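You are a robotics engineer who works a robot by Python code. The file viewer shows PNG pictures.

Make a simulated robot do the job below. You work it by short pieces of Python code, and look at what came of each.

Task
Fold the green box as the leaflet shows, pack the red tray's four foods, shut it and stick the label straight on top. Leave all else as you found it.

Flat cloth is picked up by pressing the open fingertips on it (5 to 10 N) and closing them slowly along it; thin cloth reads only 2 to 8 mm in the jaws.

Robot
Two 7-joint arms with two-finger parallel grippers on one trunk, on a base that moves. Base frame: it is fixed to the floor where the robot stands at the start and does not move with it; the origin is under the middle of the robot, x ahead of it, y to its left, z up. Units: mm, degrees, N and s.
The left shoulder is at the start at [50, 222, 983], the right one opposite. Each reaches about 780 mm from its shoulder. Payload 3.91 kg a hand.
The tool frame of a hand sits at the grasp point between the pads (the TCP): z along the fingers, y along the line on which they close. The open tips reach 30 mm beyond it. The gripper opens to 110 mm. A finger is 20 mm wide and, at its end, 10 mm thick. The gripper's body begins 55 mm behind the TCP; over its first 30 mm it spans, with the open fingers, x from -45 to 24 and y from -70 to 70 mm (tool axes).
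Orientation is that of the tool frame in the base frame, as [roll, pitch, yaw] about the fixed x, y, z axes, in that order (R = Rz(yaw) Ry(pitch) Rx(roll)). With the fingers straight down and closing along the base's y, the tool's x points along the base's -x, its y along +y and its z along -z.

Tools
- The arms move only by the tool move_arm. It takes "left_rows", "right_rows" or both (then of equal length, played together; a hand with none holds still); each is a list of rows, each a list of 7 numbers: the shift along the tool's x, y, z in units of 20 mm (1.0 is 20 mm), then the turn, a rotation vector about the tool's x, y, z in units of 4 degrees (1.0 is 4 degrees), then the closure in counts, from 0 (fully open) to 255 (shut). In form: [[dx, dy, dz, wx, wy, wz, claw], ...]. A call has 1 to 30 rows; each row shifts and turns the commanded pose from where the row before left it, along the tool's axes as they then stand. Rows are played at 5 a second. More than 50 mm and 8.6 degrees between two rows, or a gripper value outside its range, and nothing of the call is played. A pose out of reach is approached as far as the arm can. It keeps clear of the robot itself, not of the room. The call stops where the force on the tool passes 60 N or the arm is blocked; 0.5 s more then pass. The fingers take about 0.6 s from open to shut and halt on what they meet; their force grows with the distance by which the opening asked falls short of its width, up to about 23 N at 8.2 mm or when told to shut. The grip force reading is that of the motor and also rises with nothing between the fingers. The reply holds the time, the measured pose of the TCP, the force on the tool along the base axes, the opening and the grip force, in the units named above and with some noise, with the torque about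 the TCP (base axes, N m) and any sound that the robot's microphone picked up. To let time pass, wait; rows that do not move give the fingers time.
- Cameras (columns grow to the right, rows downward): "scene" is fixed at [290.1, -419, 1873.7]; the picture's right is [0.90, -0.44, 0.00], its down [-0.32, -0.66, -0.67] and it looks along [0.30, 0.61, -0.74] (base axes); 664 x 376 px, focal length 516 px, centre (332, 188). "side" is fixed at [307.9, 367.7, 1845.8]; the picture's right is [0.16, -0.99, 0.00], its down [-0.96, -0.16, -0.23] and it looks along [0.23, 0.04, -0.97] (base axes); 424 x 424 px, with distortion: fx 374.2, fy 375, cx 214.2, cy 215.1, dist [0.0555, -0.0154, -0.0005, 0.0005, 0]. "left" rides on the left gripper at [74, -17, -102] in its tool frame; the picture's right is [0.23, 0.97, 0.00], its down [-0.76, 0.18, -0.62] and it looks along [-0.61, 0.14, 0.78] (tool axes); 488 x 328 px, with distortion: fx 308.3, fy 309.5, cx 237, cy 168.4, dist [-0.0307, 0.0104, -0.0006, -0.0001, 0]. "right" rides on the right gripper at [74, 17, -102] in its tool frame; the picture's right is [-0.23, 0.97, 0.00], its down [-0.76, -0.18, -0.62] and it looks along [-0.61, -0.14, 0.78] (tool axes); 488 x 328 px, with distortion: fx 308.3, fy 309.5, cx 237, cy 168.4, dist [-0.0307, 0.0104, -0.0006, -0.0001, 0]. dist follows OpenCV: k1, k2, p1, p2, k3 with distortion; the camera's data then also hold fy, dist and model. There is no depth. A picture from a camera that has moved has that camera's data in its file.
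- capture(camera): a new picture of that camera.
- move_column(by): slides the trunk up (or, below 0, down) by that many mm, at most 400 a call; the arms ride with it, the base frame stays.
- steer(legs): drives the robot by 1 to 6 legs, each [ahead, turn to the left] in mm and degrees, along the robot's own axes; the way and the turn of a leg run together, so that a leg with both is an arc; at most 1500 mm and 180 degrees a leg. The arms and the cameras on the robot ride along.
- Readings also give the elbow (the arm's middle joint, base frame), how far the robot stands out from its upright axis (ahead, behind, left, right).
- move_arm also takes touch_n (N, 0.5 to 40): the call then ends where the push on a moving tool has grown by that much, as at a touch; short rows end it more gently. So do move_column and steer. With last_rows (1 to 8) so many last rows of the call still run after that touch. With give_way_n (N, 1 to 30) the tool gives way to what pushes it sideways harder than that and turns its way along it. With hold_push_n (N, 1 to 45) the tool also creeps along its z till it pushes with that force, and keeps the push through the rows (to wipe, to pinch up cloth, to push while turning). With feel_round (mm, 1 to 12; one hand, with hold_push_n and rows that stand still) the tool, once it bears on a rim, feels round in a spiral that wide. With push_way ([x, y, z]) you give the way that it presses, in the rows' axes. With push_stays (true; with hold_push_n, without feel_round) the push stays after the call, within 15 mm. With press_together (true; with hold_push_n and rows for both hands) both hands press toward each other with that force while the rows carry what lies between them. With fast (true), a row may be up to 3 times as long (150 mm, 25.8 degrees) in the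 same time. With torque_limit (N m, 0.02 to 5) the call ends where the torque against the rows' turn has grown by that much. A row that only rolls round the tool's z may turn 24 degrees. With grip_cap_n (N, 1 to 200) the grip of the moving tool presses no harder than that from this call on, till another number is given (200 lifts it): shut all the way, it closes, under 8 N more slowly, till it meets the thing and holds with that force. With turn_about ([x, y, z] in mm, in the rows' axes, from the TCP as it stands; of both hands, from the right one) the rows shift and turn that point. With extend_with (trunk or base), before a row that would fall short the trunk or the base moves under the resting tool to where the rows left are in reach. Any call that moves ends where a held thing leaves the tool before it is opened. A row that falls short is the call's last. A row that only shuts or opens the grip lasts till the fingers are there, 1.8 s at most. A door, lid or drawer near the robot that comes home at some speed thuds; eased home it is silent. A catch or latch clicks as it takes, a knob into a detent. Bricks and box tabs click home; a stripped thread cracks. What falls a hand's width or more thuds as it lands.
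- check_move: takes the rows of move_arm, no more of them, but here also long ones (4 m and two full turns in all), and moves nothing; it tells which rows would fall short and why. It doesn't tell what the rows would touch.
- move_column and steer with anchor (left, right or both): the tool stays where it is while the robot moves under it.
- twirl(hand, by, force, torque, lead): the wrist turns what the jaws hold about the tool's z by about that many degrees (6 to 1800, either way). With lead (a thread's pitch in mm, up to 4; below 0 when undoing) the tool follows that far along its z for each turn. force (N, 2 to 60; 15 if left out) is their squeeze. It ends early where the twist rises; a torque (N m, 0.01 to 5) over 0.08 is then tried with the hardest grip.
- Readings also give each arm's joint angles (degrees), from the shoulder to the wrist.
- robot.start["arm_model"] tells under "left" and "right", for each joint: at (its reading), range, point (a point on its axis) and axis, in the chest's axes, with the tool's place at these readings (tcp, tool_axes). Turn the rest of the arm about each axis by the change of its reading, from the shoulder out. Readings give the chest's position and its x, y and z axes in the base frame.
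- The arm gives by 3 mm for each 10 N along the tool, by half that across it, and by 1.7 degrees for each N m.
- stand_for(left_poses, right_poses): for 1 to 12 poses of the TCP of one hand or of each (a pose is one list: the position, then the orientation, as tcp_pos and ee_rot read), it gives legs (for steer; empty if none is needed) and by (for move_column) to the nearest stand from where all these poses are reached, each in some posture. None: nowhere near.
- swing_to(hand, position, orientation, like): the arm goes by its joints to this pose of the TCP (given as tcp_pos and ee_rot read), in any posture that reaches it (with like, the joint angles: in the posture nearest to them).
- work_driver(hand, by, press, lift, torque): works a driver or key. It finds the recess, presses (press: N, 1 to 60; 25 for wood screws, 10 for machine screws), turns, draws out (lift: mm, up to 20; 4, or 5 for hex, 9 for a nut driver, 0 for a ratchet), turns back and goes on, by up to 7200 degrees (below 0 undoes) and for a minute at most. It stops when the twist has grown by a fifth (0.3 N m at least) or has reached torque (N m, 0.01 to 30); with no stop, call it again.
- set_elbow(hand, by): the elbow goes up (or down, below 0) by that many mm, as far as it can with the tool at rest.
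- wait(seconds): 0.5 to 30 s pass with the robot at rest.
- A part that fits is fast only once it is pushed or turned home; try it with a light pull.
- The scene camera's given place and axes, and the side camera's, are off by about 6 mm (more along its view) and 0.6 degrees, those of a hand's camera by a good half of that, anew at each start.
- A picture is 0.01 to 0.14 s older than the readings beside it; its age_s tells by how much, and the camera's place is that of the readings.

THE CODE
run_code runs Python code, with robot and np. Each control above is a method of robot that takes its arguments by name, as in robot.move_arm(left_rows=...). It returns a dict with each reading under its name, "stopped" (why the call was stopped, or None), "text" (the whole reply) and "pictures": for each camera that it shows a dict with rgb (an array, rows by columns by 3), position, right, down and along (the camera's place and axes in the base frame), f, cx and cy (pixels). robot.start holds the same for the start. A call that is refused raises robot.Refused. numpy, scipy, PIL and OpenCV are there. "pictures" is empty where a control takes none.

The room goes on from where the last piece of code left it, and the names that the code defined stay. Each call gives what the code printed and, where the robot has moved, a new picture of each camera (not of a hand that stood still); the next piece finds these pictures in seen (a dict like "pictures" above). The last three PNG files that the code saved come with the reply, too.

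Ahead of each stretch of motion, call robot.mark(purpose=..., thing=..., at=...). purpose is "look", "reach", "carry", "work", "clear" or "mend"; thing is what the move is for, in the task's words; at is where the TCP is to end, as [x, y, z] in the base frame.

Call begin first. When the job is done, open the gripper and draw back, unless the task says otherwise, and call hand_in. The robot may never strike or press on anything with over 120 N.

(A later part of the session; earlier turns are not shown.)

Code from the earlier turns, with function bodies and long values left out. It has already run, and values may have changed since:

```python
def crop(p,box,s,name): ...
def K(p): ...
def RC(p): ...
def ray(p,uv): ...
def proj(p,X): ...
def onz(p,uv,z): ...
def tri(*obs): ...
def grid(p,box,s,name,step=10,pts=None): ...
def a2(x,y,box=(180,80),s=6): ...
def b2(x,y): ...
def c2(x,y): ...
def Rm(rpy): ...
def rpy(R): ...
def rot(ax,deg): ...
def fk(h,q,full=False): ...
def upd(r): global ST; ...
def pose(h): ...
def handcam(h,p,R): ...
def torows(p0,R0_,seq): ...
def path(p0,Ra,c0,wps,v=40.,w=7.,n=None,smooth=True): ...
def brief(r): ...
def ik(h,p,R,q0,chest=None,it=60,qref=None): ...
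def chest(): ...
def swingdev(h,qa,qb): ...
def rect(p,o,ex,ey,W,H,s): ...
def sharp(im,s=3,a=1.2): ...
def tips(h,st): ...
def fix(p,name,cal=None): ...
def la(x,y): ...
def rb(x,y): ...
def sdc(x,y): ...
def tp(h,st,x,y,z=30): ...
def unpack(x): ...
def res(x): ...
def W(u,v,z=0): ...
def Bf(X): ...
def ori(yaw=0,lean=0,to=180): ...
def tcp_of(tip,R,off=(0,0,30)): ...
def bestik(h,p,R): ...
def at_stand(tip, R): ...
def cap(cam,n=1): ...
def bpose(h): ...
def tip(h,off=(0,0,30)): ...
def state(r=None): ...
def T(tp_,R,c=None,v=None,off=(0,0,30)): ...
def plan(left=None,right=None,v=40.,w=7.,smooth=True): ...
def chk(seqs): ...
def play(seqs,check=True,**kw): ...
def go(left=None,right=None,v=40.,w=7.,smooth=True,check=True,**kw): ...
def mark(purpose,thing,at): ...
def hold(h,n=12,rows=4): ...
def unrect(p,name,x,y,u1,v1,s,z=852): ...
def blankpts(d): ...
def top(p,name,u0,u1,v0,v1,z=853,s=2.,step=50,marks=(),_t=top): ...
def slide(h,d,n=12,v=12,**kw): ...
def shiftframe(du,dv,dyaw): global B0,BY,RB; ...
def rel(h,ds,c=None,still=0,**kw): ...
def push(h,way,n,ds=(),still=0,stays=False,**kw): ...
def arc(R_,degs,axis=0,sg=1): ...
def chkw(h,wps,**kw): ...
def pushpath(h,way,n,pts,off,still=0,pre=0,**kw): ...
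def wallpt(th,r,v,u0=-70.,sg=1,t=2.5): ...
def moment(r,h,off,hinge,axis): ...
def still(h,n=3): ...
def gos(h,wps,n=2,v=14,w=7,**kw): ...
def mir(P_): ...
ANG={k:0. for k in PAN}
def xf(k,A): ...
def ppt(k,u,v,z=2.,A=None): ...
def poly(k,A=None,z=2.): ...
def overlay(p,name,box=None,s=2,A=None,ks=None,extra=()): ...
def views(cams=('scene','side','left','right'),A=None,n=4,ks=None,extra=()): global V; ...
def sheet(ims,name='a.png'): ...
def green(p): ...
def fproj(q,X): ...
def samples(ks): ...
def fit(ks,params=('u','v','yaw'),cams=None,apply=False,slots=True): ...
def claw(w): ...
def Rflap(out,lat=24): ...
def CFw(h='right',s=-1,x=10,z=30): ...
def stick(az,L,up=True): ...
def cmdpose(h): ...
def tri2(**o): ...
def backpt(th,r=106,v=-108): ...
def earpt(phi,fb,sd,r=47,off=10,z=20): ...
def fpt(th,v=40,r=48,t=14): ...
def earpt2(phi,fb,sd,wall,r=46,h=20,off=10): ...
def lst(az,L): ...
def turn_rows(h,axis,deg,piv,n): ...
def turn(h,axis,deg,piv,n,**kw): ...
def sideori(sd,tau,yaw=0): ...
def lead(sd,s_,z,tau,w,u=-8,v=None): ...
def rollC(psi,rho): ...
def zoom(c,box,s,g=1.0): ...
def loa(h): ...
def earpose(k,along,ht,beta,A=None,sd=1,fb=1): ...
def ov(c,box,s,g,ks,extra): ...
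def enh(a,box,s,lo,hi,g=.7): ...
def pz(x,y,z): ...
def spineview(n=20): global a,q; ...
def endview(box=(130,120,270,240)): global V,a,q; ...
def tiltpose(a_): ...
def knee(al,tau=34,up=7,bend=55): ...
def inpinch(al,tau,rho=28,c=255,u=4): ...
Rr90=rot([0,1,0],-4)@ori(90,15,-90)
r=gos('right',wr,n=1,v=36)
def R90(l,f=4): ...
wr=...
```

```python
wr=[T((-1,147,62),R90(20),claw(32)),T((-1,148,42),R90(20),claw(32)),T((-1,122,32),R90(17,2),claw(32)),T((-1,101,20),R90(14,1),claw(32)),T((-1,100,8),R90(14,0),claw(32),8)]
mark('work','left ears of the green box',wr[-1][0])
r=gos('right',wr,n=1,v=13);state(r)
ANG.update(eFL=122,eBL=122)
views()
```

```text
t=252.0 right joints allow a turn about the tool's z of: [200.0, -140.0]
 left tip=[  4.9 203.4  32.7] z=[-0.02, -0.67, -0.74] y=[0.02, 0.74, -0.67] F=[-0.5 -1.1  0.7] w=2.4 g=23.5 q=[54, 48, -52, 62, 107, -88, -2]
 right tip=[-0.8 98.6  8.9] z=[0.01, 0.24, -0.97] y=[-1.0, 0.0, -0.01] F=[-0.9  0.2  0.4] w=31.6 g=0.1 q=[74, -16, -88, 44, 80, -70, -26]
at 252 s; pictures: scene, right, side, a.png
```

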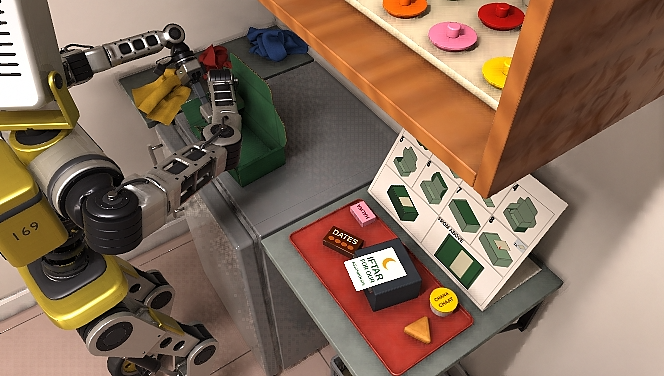

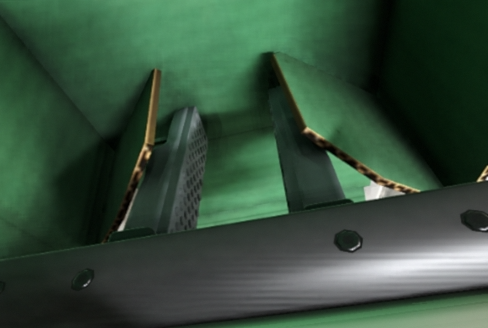

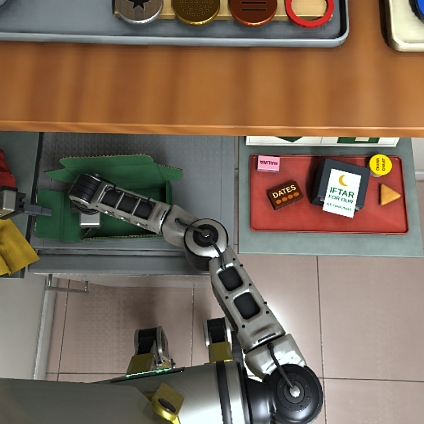

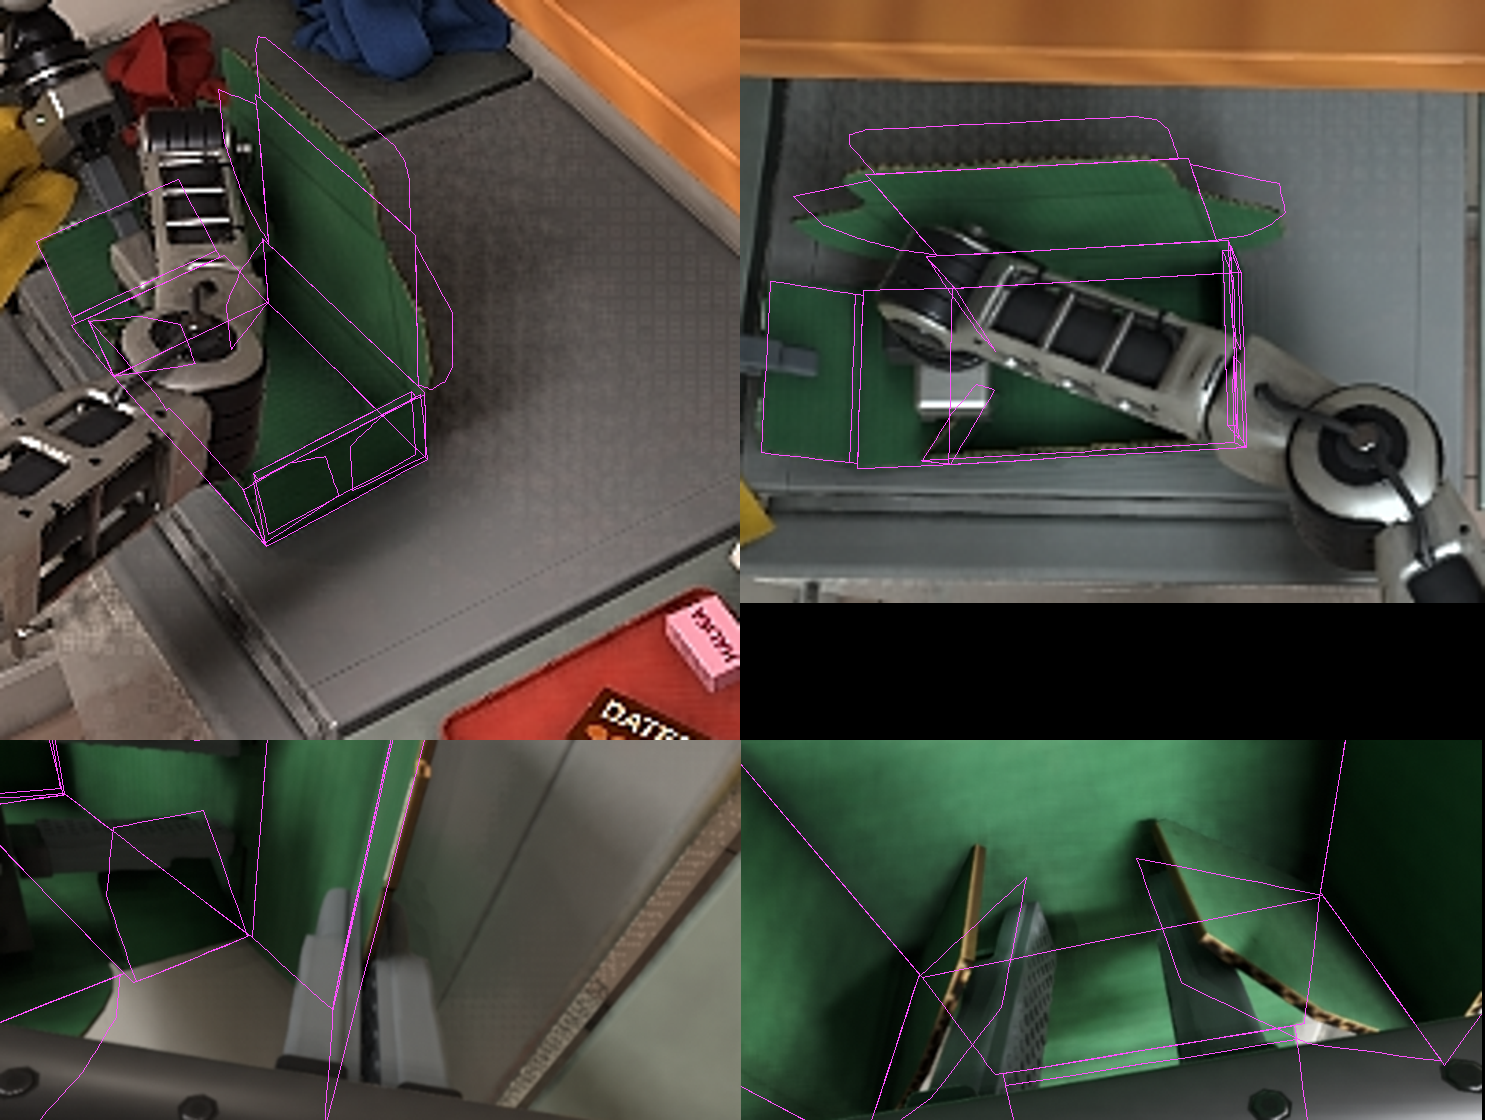

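```python
r=push('right',(0,0,-1),11,still=4,stays=True);state(r)
print(tip('left'),inpinch(6,42)[0]+inpinch(6,42)[1]@[0,0,30])
wl=[inpinch(a_,t_) for a_,t_ in((18,39),(32,34),(46,27),(62,20))]
print(chkw('left',wl,v=12))
mark('work','left side wall of the green box',wl[-1][0])
r=gos('left',wl,n=2,v=12);state(r)
ANG.update(sL=62,pL=8,back=92)
views()
```

```text
t=253.0 right joints allow a turn about the tool's z of: [200.0, -140.0]
 left tip=[  4.7 203.8  33.1] z=[-0.03, -0.66, -0.75] y=[0.01, 0.75, -0.67] F=[2.4 0.9 0.3] w=2.2 g=22.8 q=[54, 48, -52, 61, 107, -88, -2]
 right tip=[-0.8 99.   3.7] z=[0.0, 0.24, -0.97] y=[-1.0, -0.0, -0.0] F=[-1.6 -0.7 11.5] w=31.6 g=0.1 q=[74, -16, -88, 43, 81, -70, -27]
[  4.7 203.8  33.1] [  4.  202.4  32.7]
(8, 'every row is in reach')
t=255.1 left joints allow a turn about the tool's z of: [200.0, -140.0]
 left tip=[  3.7 156.4  90.8] z=[0.0, -0.34, -0.94] y=[-0.0, 0.94, -0.34] F=[ 1.3  1.6 -0.2] w=2.5 g=23.4 q=[64, 48, -58, 85, 89, -91, 28]
 right tip=[-0.7 98.9  3.7] z=[0.0, 0.24, -0.97] y=[-1.0, -0.0, -0.0] F=[-1.6 -0.8  9.9] w=31.6 g=0.0 q=[74, -16, -88, 43, 80, -70, -27]
at 255 s; pictures: scene, right, left, side, a.png
```

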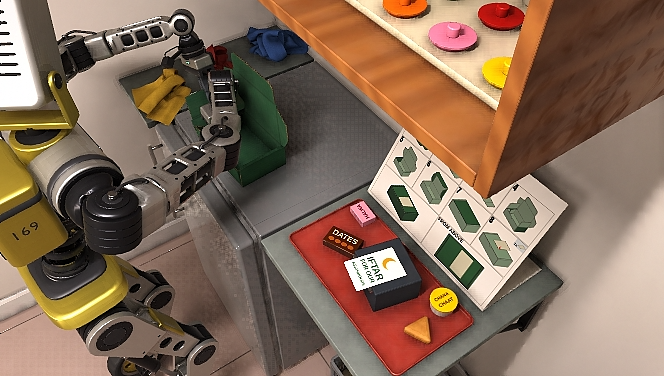

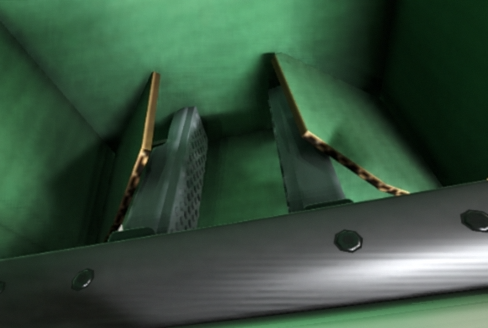

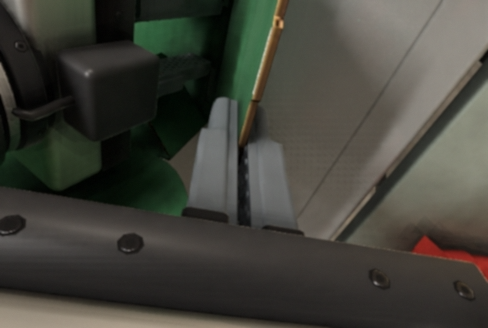

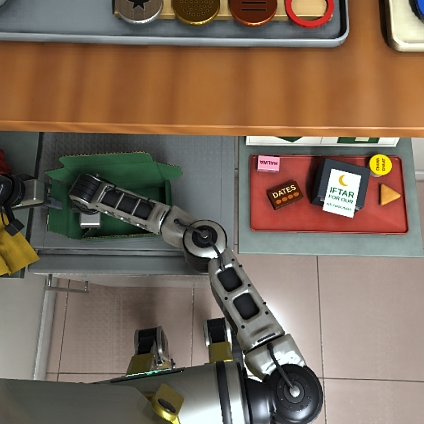

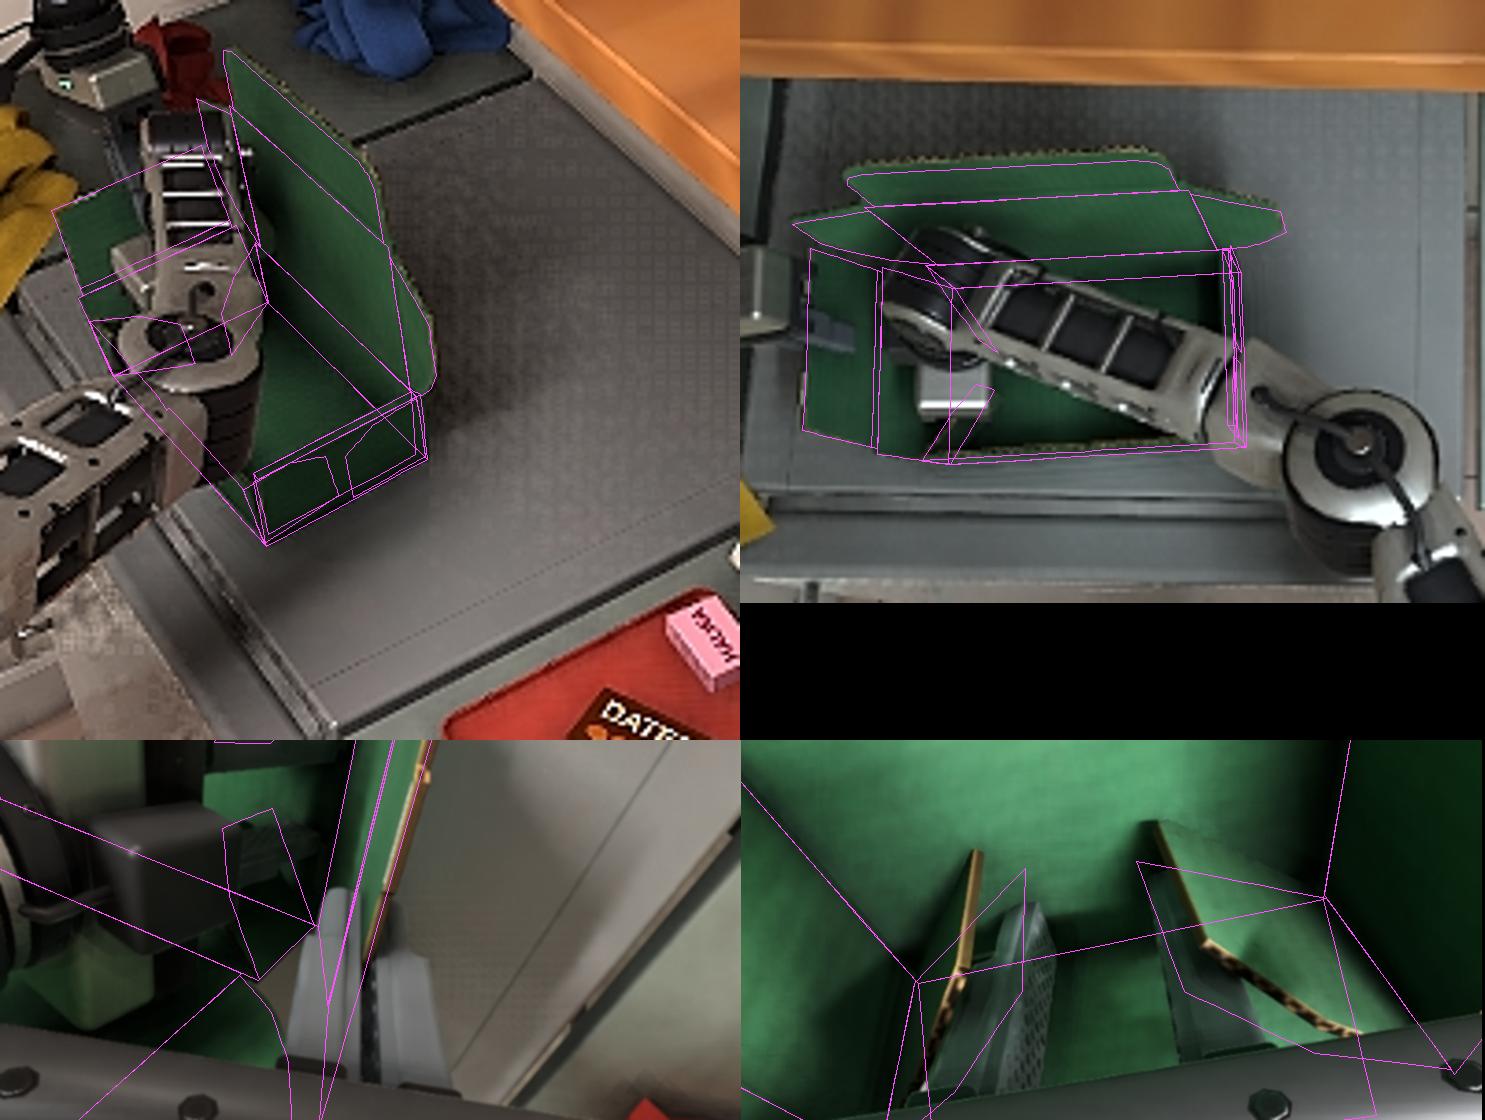

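```python
def deep(al,r_,c,u=4,tau=None):
    a_=np.radians(al);return T((u,113.4+r_*np.cos(a_),.5+r_*np.sin(a_)),sideori(1,90-al if tau is None else tau),c)
tl=tip('left');pl,Rl=bpose('left')
wl=[T(tl,Rl,claw(9)),deep(60,82,claw(9),tau=28),deep(58,54.5,claw(9))+(8,),deep(58,54.5,255)]
print(chkw('left',wl,v=12))
mark('work','left side wall of the green box',wl[-1][0])
r=gos('left',wl,n=2,v=12);state(r)
ANG.update(sL=58,pL=0,back=91)
views()
```

```text
(8, 'every row is in reach')
t=257.9 left joints allow a turn about the tool's z of: [190.0, -150.0]
 left tip=[  4.3 148.7  47. ] z=[0.01, -0.51, -0.86] y=[0.01, 0.86, -0.51] F=[ 0.6 11.1  0.2] w=9.7 g=22.4 q=[57, 48, -57, 79, 96, -82, 18]
 right tip=[-0.1 94.8  3.7] z=[0.0, 0.23, -0.97] y=[-1.0, 0.0, -0.0] F=[-1.6 -6.1 11.7] w=32.4 g=0.0 q=[74, -16, -88, 43, 80, -71, -27]
at 258 s; pictures: scene, left, side, a.png
```

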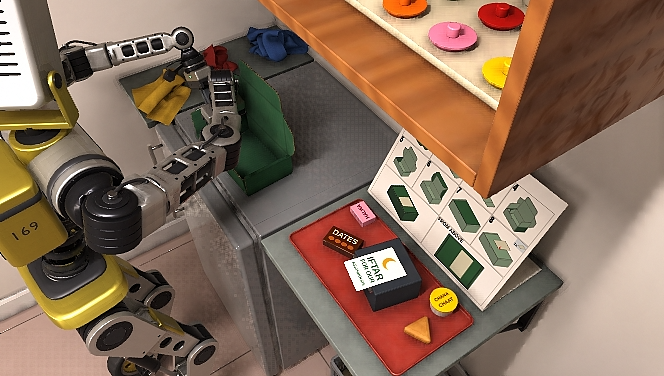

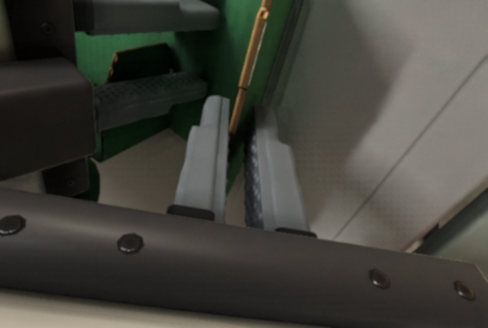

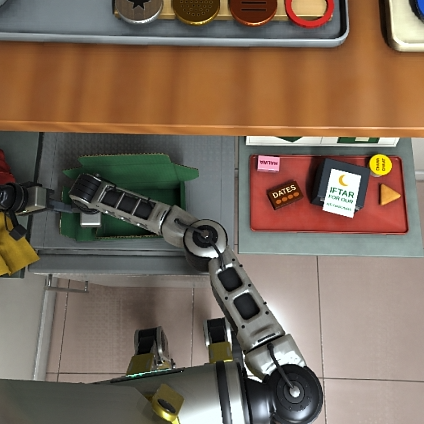

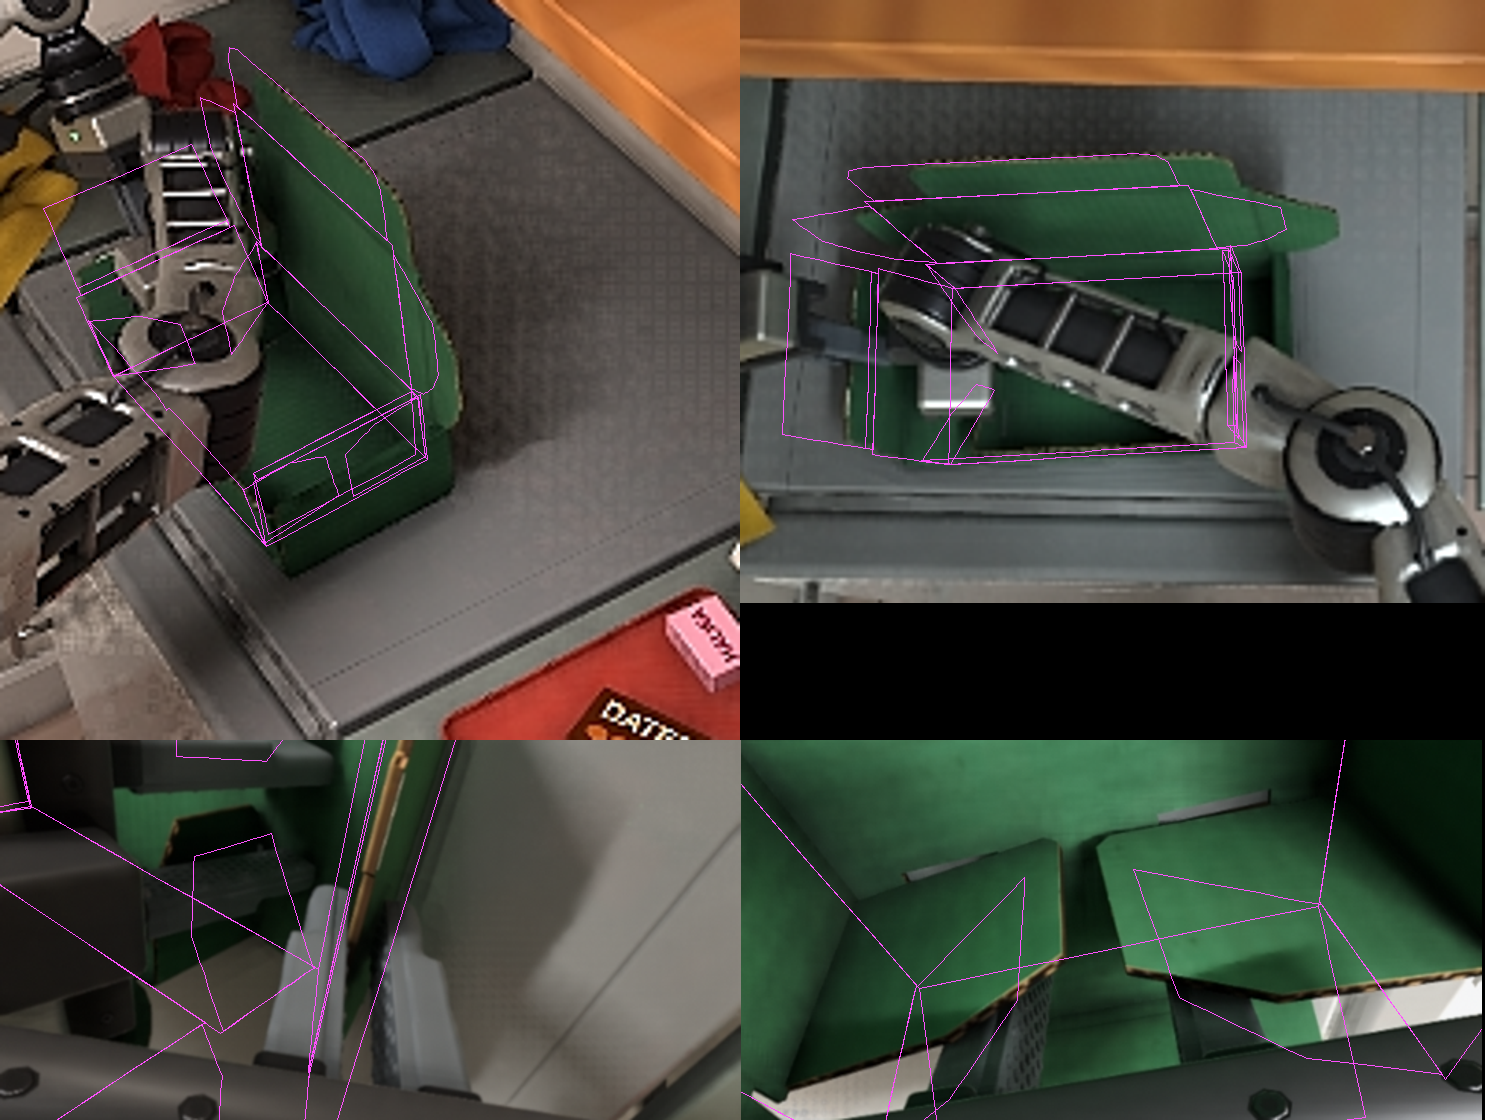

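```python
V={c:cap(c,8) for c in ('scene','side','left','right')}
shiftframe(0,-33,0);ANG.update(sL=18,pL=55,eFL=95,eBL=95,back=90)
for i in range(2): d=fit(['sL','iL','eFL','eBL','tuck','fL','front','fR'],params=('u','v','yaw','back','eFL','eBL'),cams=('scene','side','right'),apply=True)
d=fit(['sL','iL'],params=('sL','pL'),cams=('scene','side','left'),apply=True)
print({k:round(float(v),1) for k,v in ANG.items()});state();loa('left');loa('right')
views()
```

```text
fit {'u': np.float64(-3.8), 'v': np.float64(-2.9), 'yaw': np.float64(-1.4), 'back': np.float64(1.0), 'eFL': np.float64(13.8), 'eBL': np.float64(2.5)} 100
fit {'u': np.float64(-0.1), 'v': np.float64(0.4), 'yaw': np.float64(0.0), 'back': np.float64(-0.0), 'eFL': np.float64(-1.5), 'eBL': np.float64(0.5)} 100
fit {'sL': np.float64(-17.6), 'pL': np.float64(21.1)} 40
{'base': 0.0, 'front': 83.0, 'back': 91.0, 'eFL': 107.3, 'eFR': 90.0, 'eBL': 97.9, 'eBR': 90.0, 'lid': 0.0, 'tuck': 0.0, 'fL': 0.0, 'fR': 9.0, 'sL': 0.4, 'pL': 76.1, 'iL': 0.0, 'sR': 90.0, 'pR': 75.0, 'iR': 105.0}
 left tip=[  3.7 184.3  47. ] z=[0.02, -0.51, -0.86] y=[-0.01, 0.86, -0.51] F=[ 0.3 11.1  0.2] w=9.7 g=22.4 q=[57, 48, -57, 79, 96, -82, 18]
 right tip=[  0.6 130.3   3.7] z=[-0.0, 0.23, -0.97] y=[-1.0, -0.02, -0.0] F=[-1.5 -6.1 11.7] w=32.4 g=0.0 q=[74, -16, -88, 43, 80, -71, -27]
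left F [ 0.3 11.1  0.2] M [682.  -1. -90.] line thru [ -4.9 201.   11.6] dir [0. 1. 0.] twist 18
right F [-1.5 -6.1 11.7] M [-281.   75.   30.] line thru [ -5.3 105.   22.5] dir [-0.1 -0.5  0.9] twist 23
at 258 s; pictures: a.png
```

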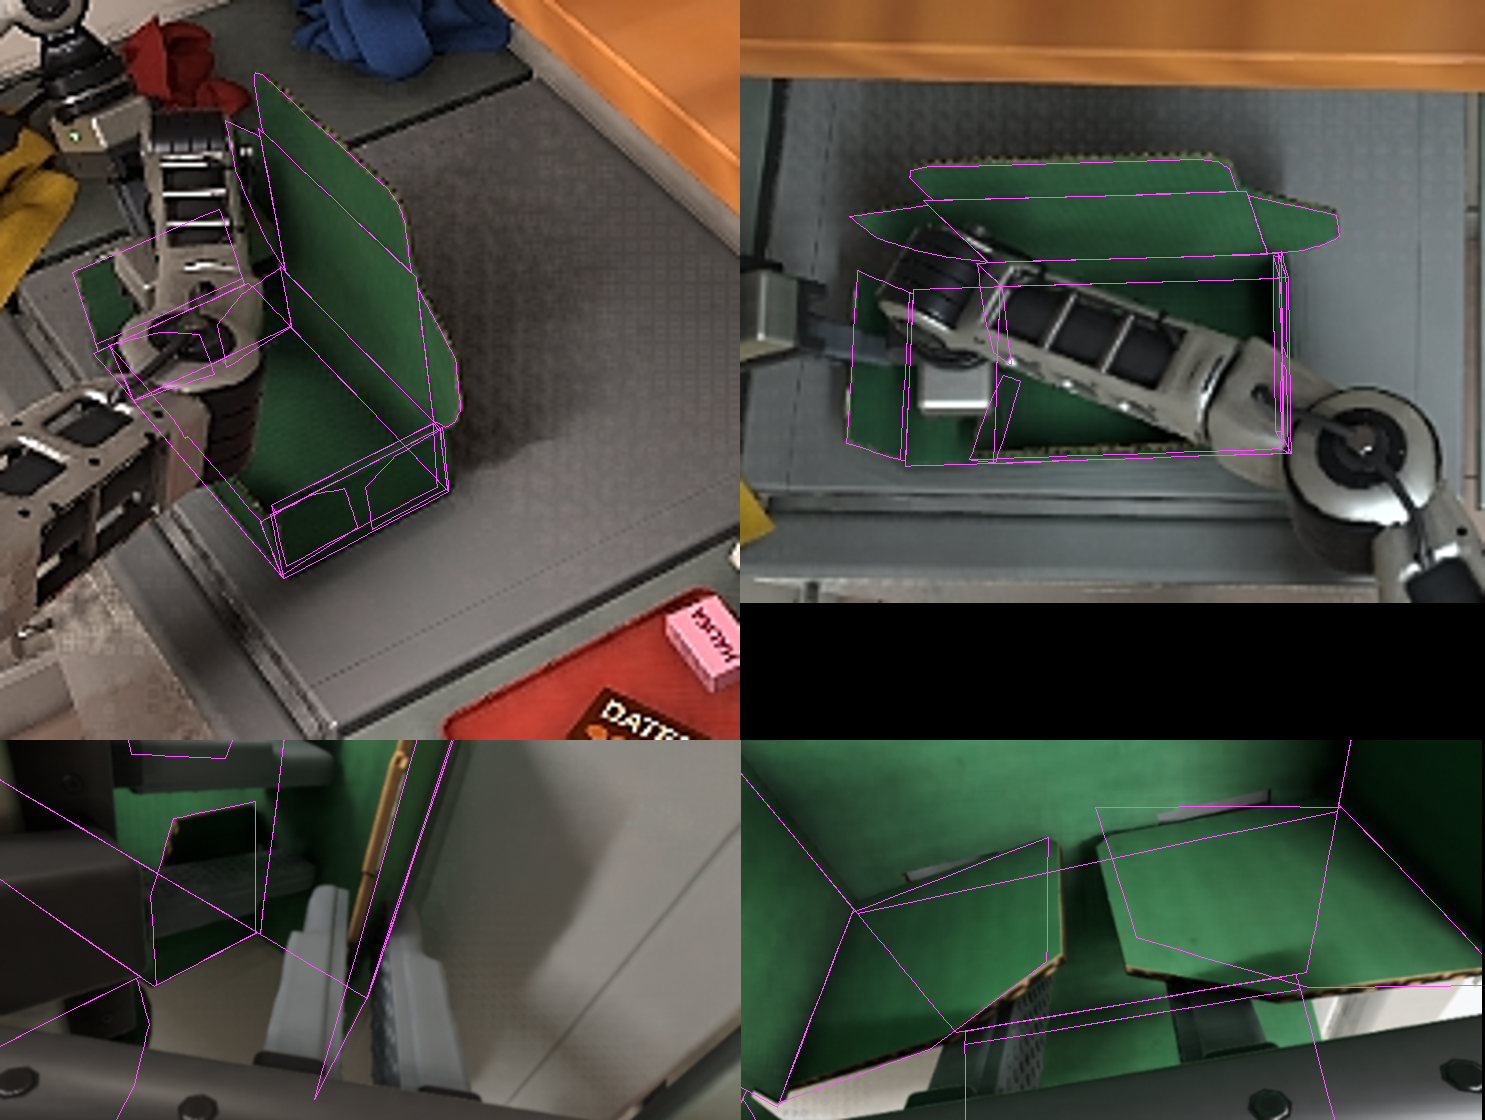

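```python
mark('mend','left side wall of the green box',(0,80,33))
RHO=40.7
wl=[inpinch(0,20,RHO)[:1]+(sideori(1,30),255)]
wl=[T((4,194,45.3),sideori(1,30),255),inpinch(0.5,30,RHO)]
r=gos('left',wl,n=2,v=8);state(r)
wr=[T(tip('right')+[0,0,8],R90(14,0),claw(30)),T((-1,108,16),R90(17,0),claw(24)),T((-1,92,14),R90(20,0),claw(15)),T((-1,80,10),R90(24,0),claw(15))]
print(chkw('right',wr,v=10))
r=gos('right',wr,n=1,v=10);state(r)
ANG.update(sL=0,pL=60,eFL=128,eBL=128)
views()
```

```text
t=259.4 left joints allow a turn about the tool's z of: [180.0, -160.0]
 left tip=[  5.9 203.   42. ] z=[-0.0, -0.52, -0.85] y=[-0.0, 0.85, -0.52] F=[ 0.5 -1.5  0.2] w=2.7 g=6.3 q=[56, 48, -56, 75, 98, -84, 13]
 right tip=[  0.7 133.6   4.9] z=[-0.0, 0.24, -0.97] y=[-1.0, -0.02, -0.0] F=[-0.5 -2.7 10.4] w=32.2 g=0.2 q=[74, -16, -88, 43, 80, -70, -27]
(8, 'every row is in reach')
t=261.8 right joints allow a turn about the tool's z of: [220.0, -150.0]
 left tip=[  5.  202.5  41.3] z=[-0.0, -0.52, -0.85] y=[-0.0, 0.85, -0.52] F=[ 0.8 -0.2  1.4] w=2.7 g=6.1 q=[56, 48, -56, 75, 98, -84, 13]
 right tip=[ 0.2 79.3 11.4] z=[-0.0, 0.41, -0.91] y=[-1.0, -0.0, 0.0] F=[-0.8  1.  -0.4] w=14.0 g=0.1 q=[70, 5, -84, 70, 78, -64, -21]
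at 262 s; pictures: scene, right, left, side, a.png
```

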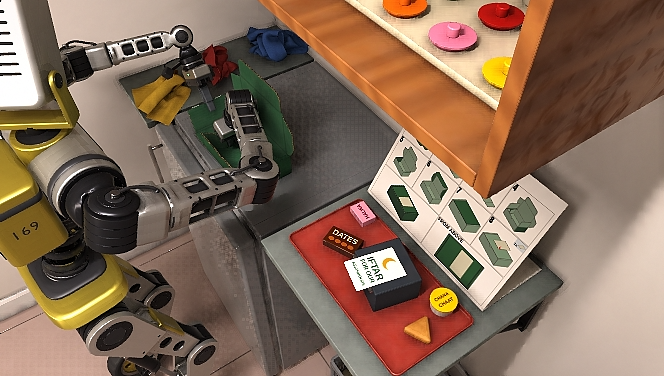

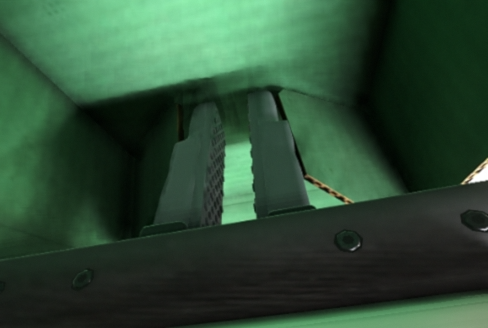

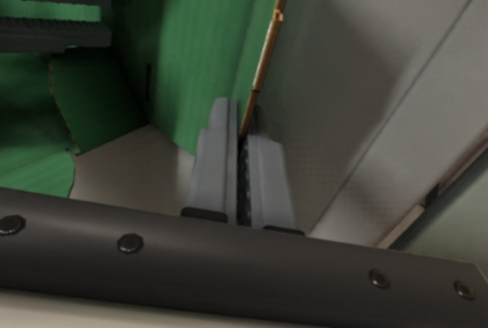

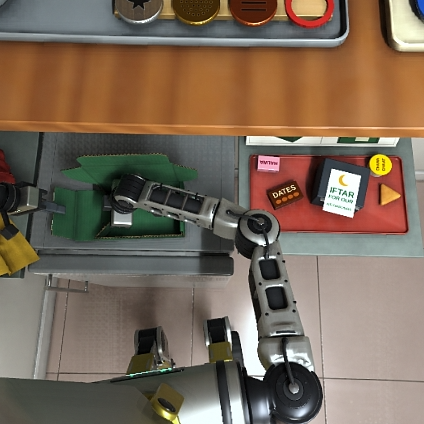

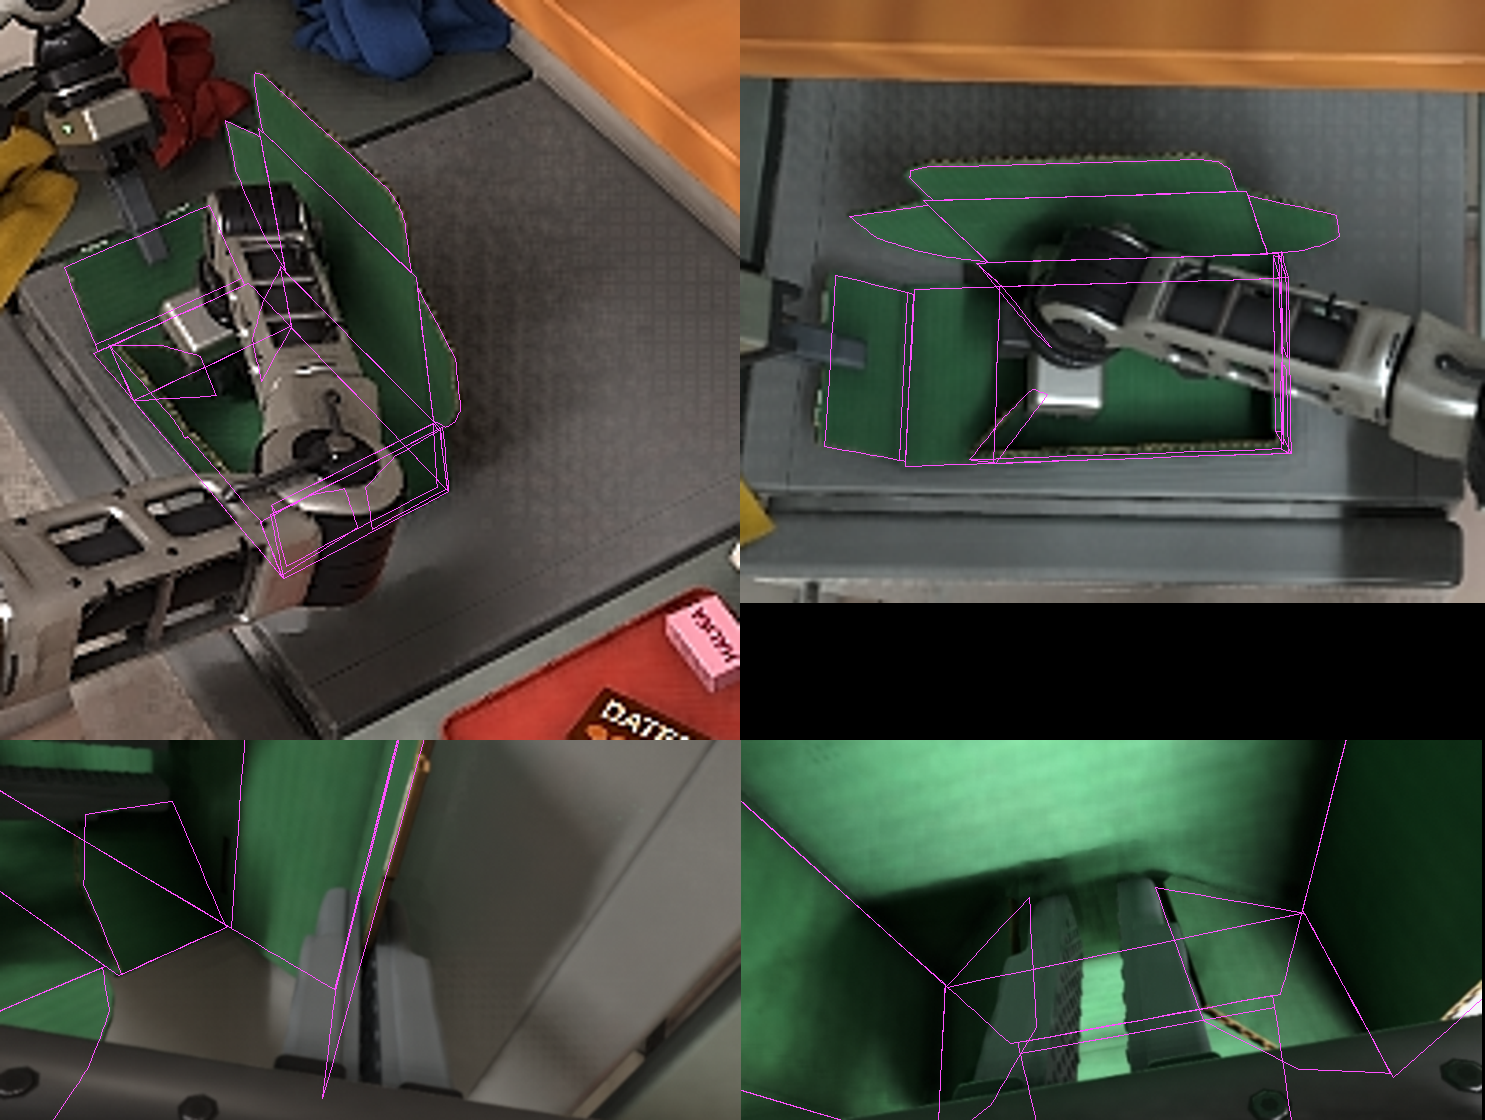

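```python
r=push('right',(0,0,-1),16,still=4,stays=True);state(r)
r=upd(robot.move_arm(left_rows=[[0,0,0,0,0,0,claw(4)],[0,0,0,0,0,0,255],[0,0,0,0,0,0,255]]));state(r)
tl=tip('left');print(tl, np.hypot(tl[1]-180,tl[2]-.5))
wl=[inpinch(a_,t_,RHO) for a_,t_ in((12,30),(26,28),(42,24),(58,18),(74,11),(88,4))]
print(chkw('left',wl,v=13))
```

```text
t=262.8 right joints allow a turn about the tool's z of: [200.0, -150.0]
 left tip=[  5.5 203.3  42.6] z=[-0.0, -0.52, -0.85] y=[-0.0, 0.85, -0.52] F=[1.8 1.6 1.9] w=2.7 g=6.0 q=[57, 48, -56, 75, 98, -84, 13]
 right tip=[-0.5 78.5  5.3] z=[-0.0, 0.41, -0.91] y=[-1.0, -0.0, 0.0] F=[-1.3 -4.3 15.2] w=13.8 g=0.0 q=[69, 5, -85, 70, 78, -63, -22]
t=264.3 left joints allow a turn about the tool's z of: [180.0, -160.0]
 left tip=[  4.3 202.9  42.3] z=[-0.0, -0.53, -0.85] y=[0.0, 0.85, -0.53] F=[-0.9 -2.3  0.2] w=2.3 g=23.2 q=[57, 48, -56, 74, 98, -84, 12]
 right tip=[-0.4 78.7  5.2] z=[-0.0, 0.41, -0.91] y=[-1.0, -0.0, -0.0] F=[-1.3 -2.7 14.2] w=13.8 g=0.0 q=[69, 5, -84, 70, 78, -63, -22]
[  4.3 202.9  42.3] 47.68710168089275
(11, 'every row is in reach')
at 264 s; pictures: scene, right, side
```

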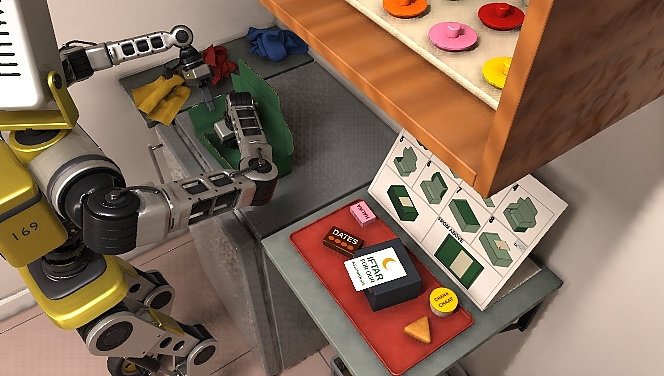

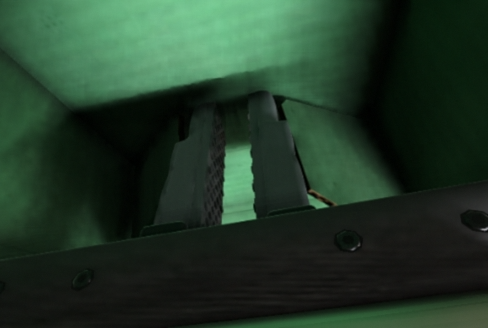

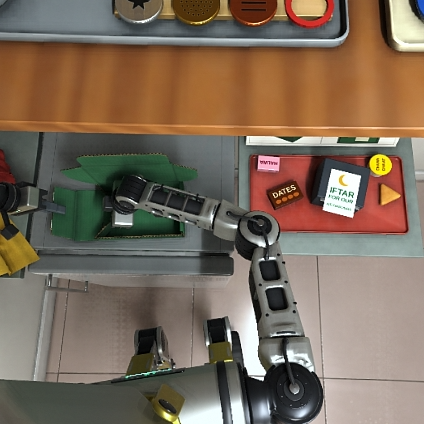

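```python
RHO=41.7
wl=[inpinch(a_,t_,RHO) for a_,t_ in((12,30),(26,28),(42,24),(58,18),(74,11),(88,3))]
mark('work','left side wall of the green box',wl[-1][0])
r=gos('left',wl,n=2,v=13);state(r)
ANG.update(sL=88,pL=0)
views()
```

```text
t=267.2 left joints allow a turn about the tool's z of: [220.0, -130.0]
 left tip=[  4.6 120.1 111.1] z=[0.0, -0.03, -1.0] y=[-0.0, 1.0, -0.03] F=[  1.7   2.3 -13.1] w=2.3 g=23.5 q=[74, 34, -67, 90, 77, -102, 46]
 right tip=[ 0.5 81.2 10.2] z=[0.0, 0.42, -0.91] y=[-1.0, -0.0, -0.0] F=[-0.1 -0.7 17.4] w=13.8 g=0.0 q=[69, 5, -84, 70, 78, -63, -21]
at 267 s; pictures: scene, right, left, side, a.png
```

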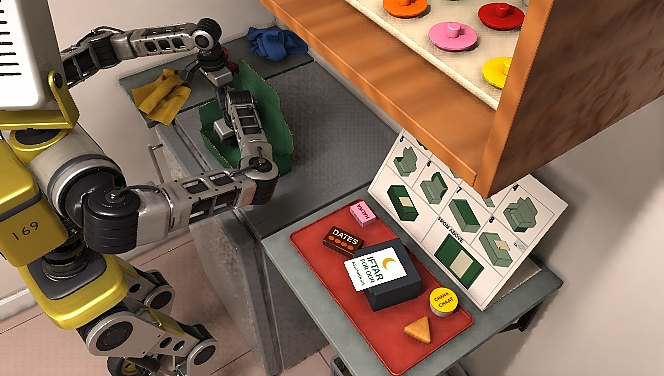

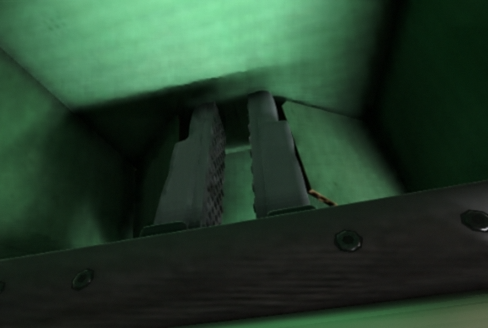

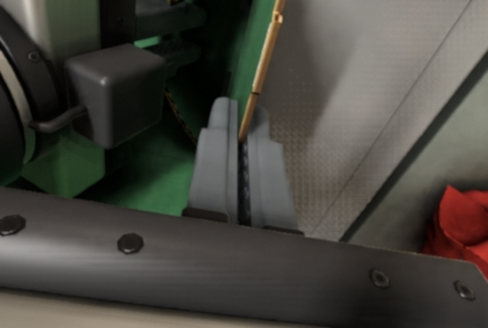

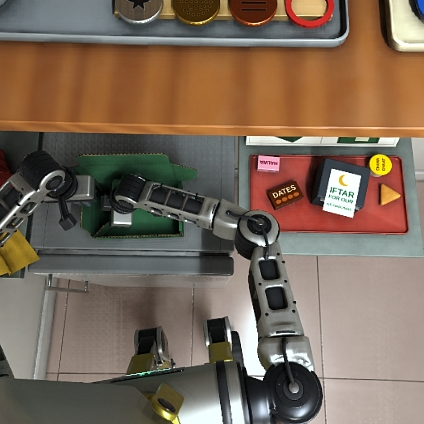

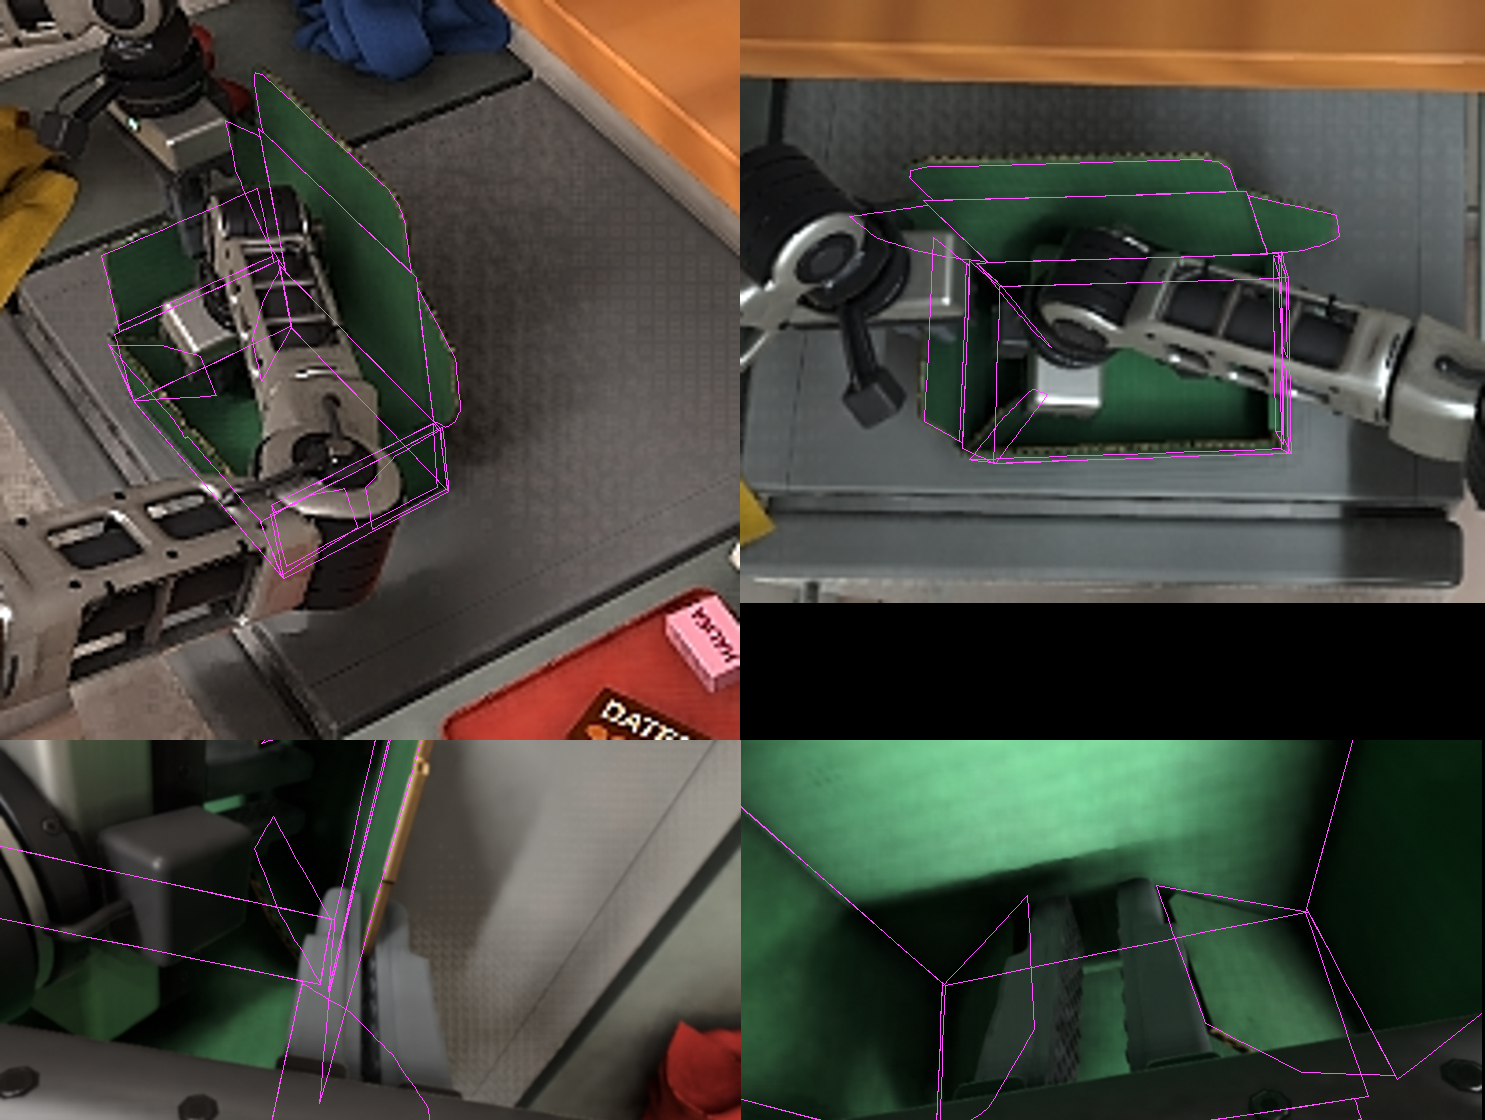

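```python
mark('work','left side wall of the green box',(4,118,134))
r=rel('left',[(0,-.7,-5),(0,-.7,-5),(0,0,-4)])
r=push('left',(0,0,-1),16,still=3,stays=True);state(r)
V={c:cap(c,6) for c in ('scene','side','left','right')}
d=fit(['iL','tuck','fL','front','fR'],params=('u','v','yaw','back','front'),cams=('scene','side'),apply=True)
print({k:round(float(v),1) for k,v in ANG.items()});state()
views()
```

```text
t=269.0 left joints allow a turn about the tool's z of: [220.0, -130.0]
 left tip=[  5.2 117.9 105.3] z=[-0.0, -0.04, -1.0] y=[-0.0, 1.0, -0.04] F=[2.6 2.7 0.7] w=2.3 g=23.0 q=[73, 33, -68, 89, 77, -101, 46]
 right tip=[ 0.5 80.1  4.7] z=[0.0, 0.41, -0.91] y=[-1.0, -0.0, -0.0] F=[ 0.4 -2.8 16.1] w=13.8 g=0.0 q=[69, 5, -84, 70, 78, -63, -22]
fit {'u': np.float64(2.4), 'v': np.float64(-1.6), 'yaw': np.float64(0.1), 'back': np.float64(0.4), 'front': np.float64(0.5)} 70
{'base': 0.0, 'front': 83.5, 'back': 91.4, 'eFL': 128.0, 'eFR': 90.0, 'eBL': 128.0, 'eBR': 90.0, 'lid': 0.0, 'tuck': 0.0, 'fL': 0.0, 'fR': 9.0, 'sL': 88.0, 'pL': 0.0, 'iL': 0.0, 'sR': 90.0, 'pR': 75.0, 'iR': 105.0}
 left tip=[  3.  119.5 105.3] z=[-0.0, -0.04, -1.0] y=[0.0, 1.0, -0.04] F=[2.6 2.7 0.7] w=2.3 g=23.0 q=[73, 33, -68, 89, 77, -101, 46]
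 right tip=[-1.8 81.7  4.7] z=[0.0, 0.41, -0.91] y=[-1.0, -0.0, -0.0] F=[ 0.4 -2.8 16.1] w=13.8 g=0.0 q=[69, 5, -84, 70, 78, -63, -22]
at 269 s; pictures: scene, right, left, side, a.png
```

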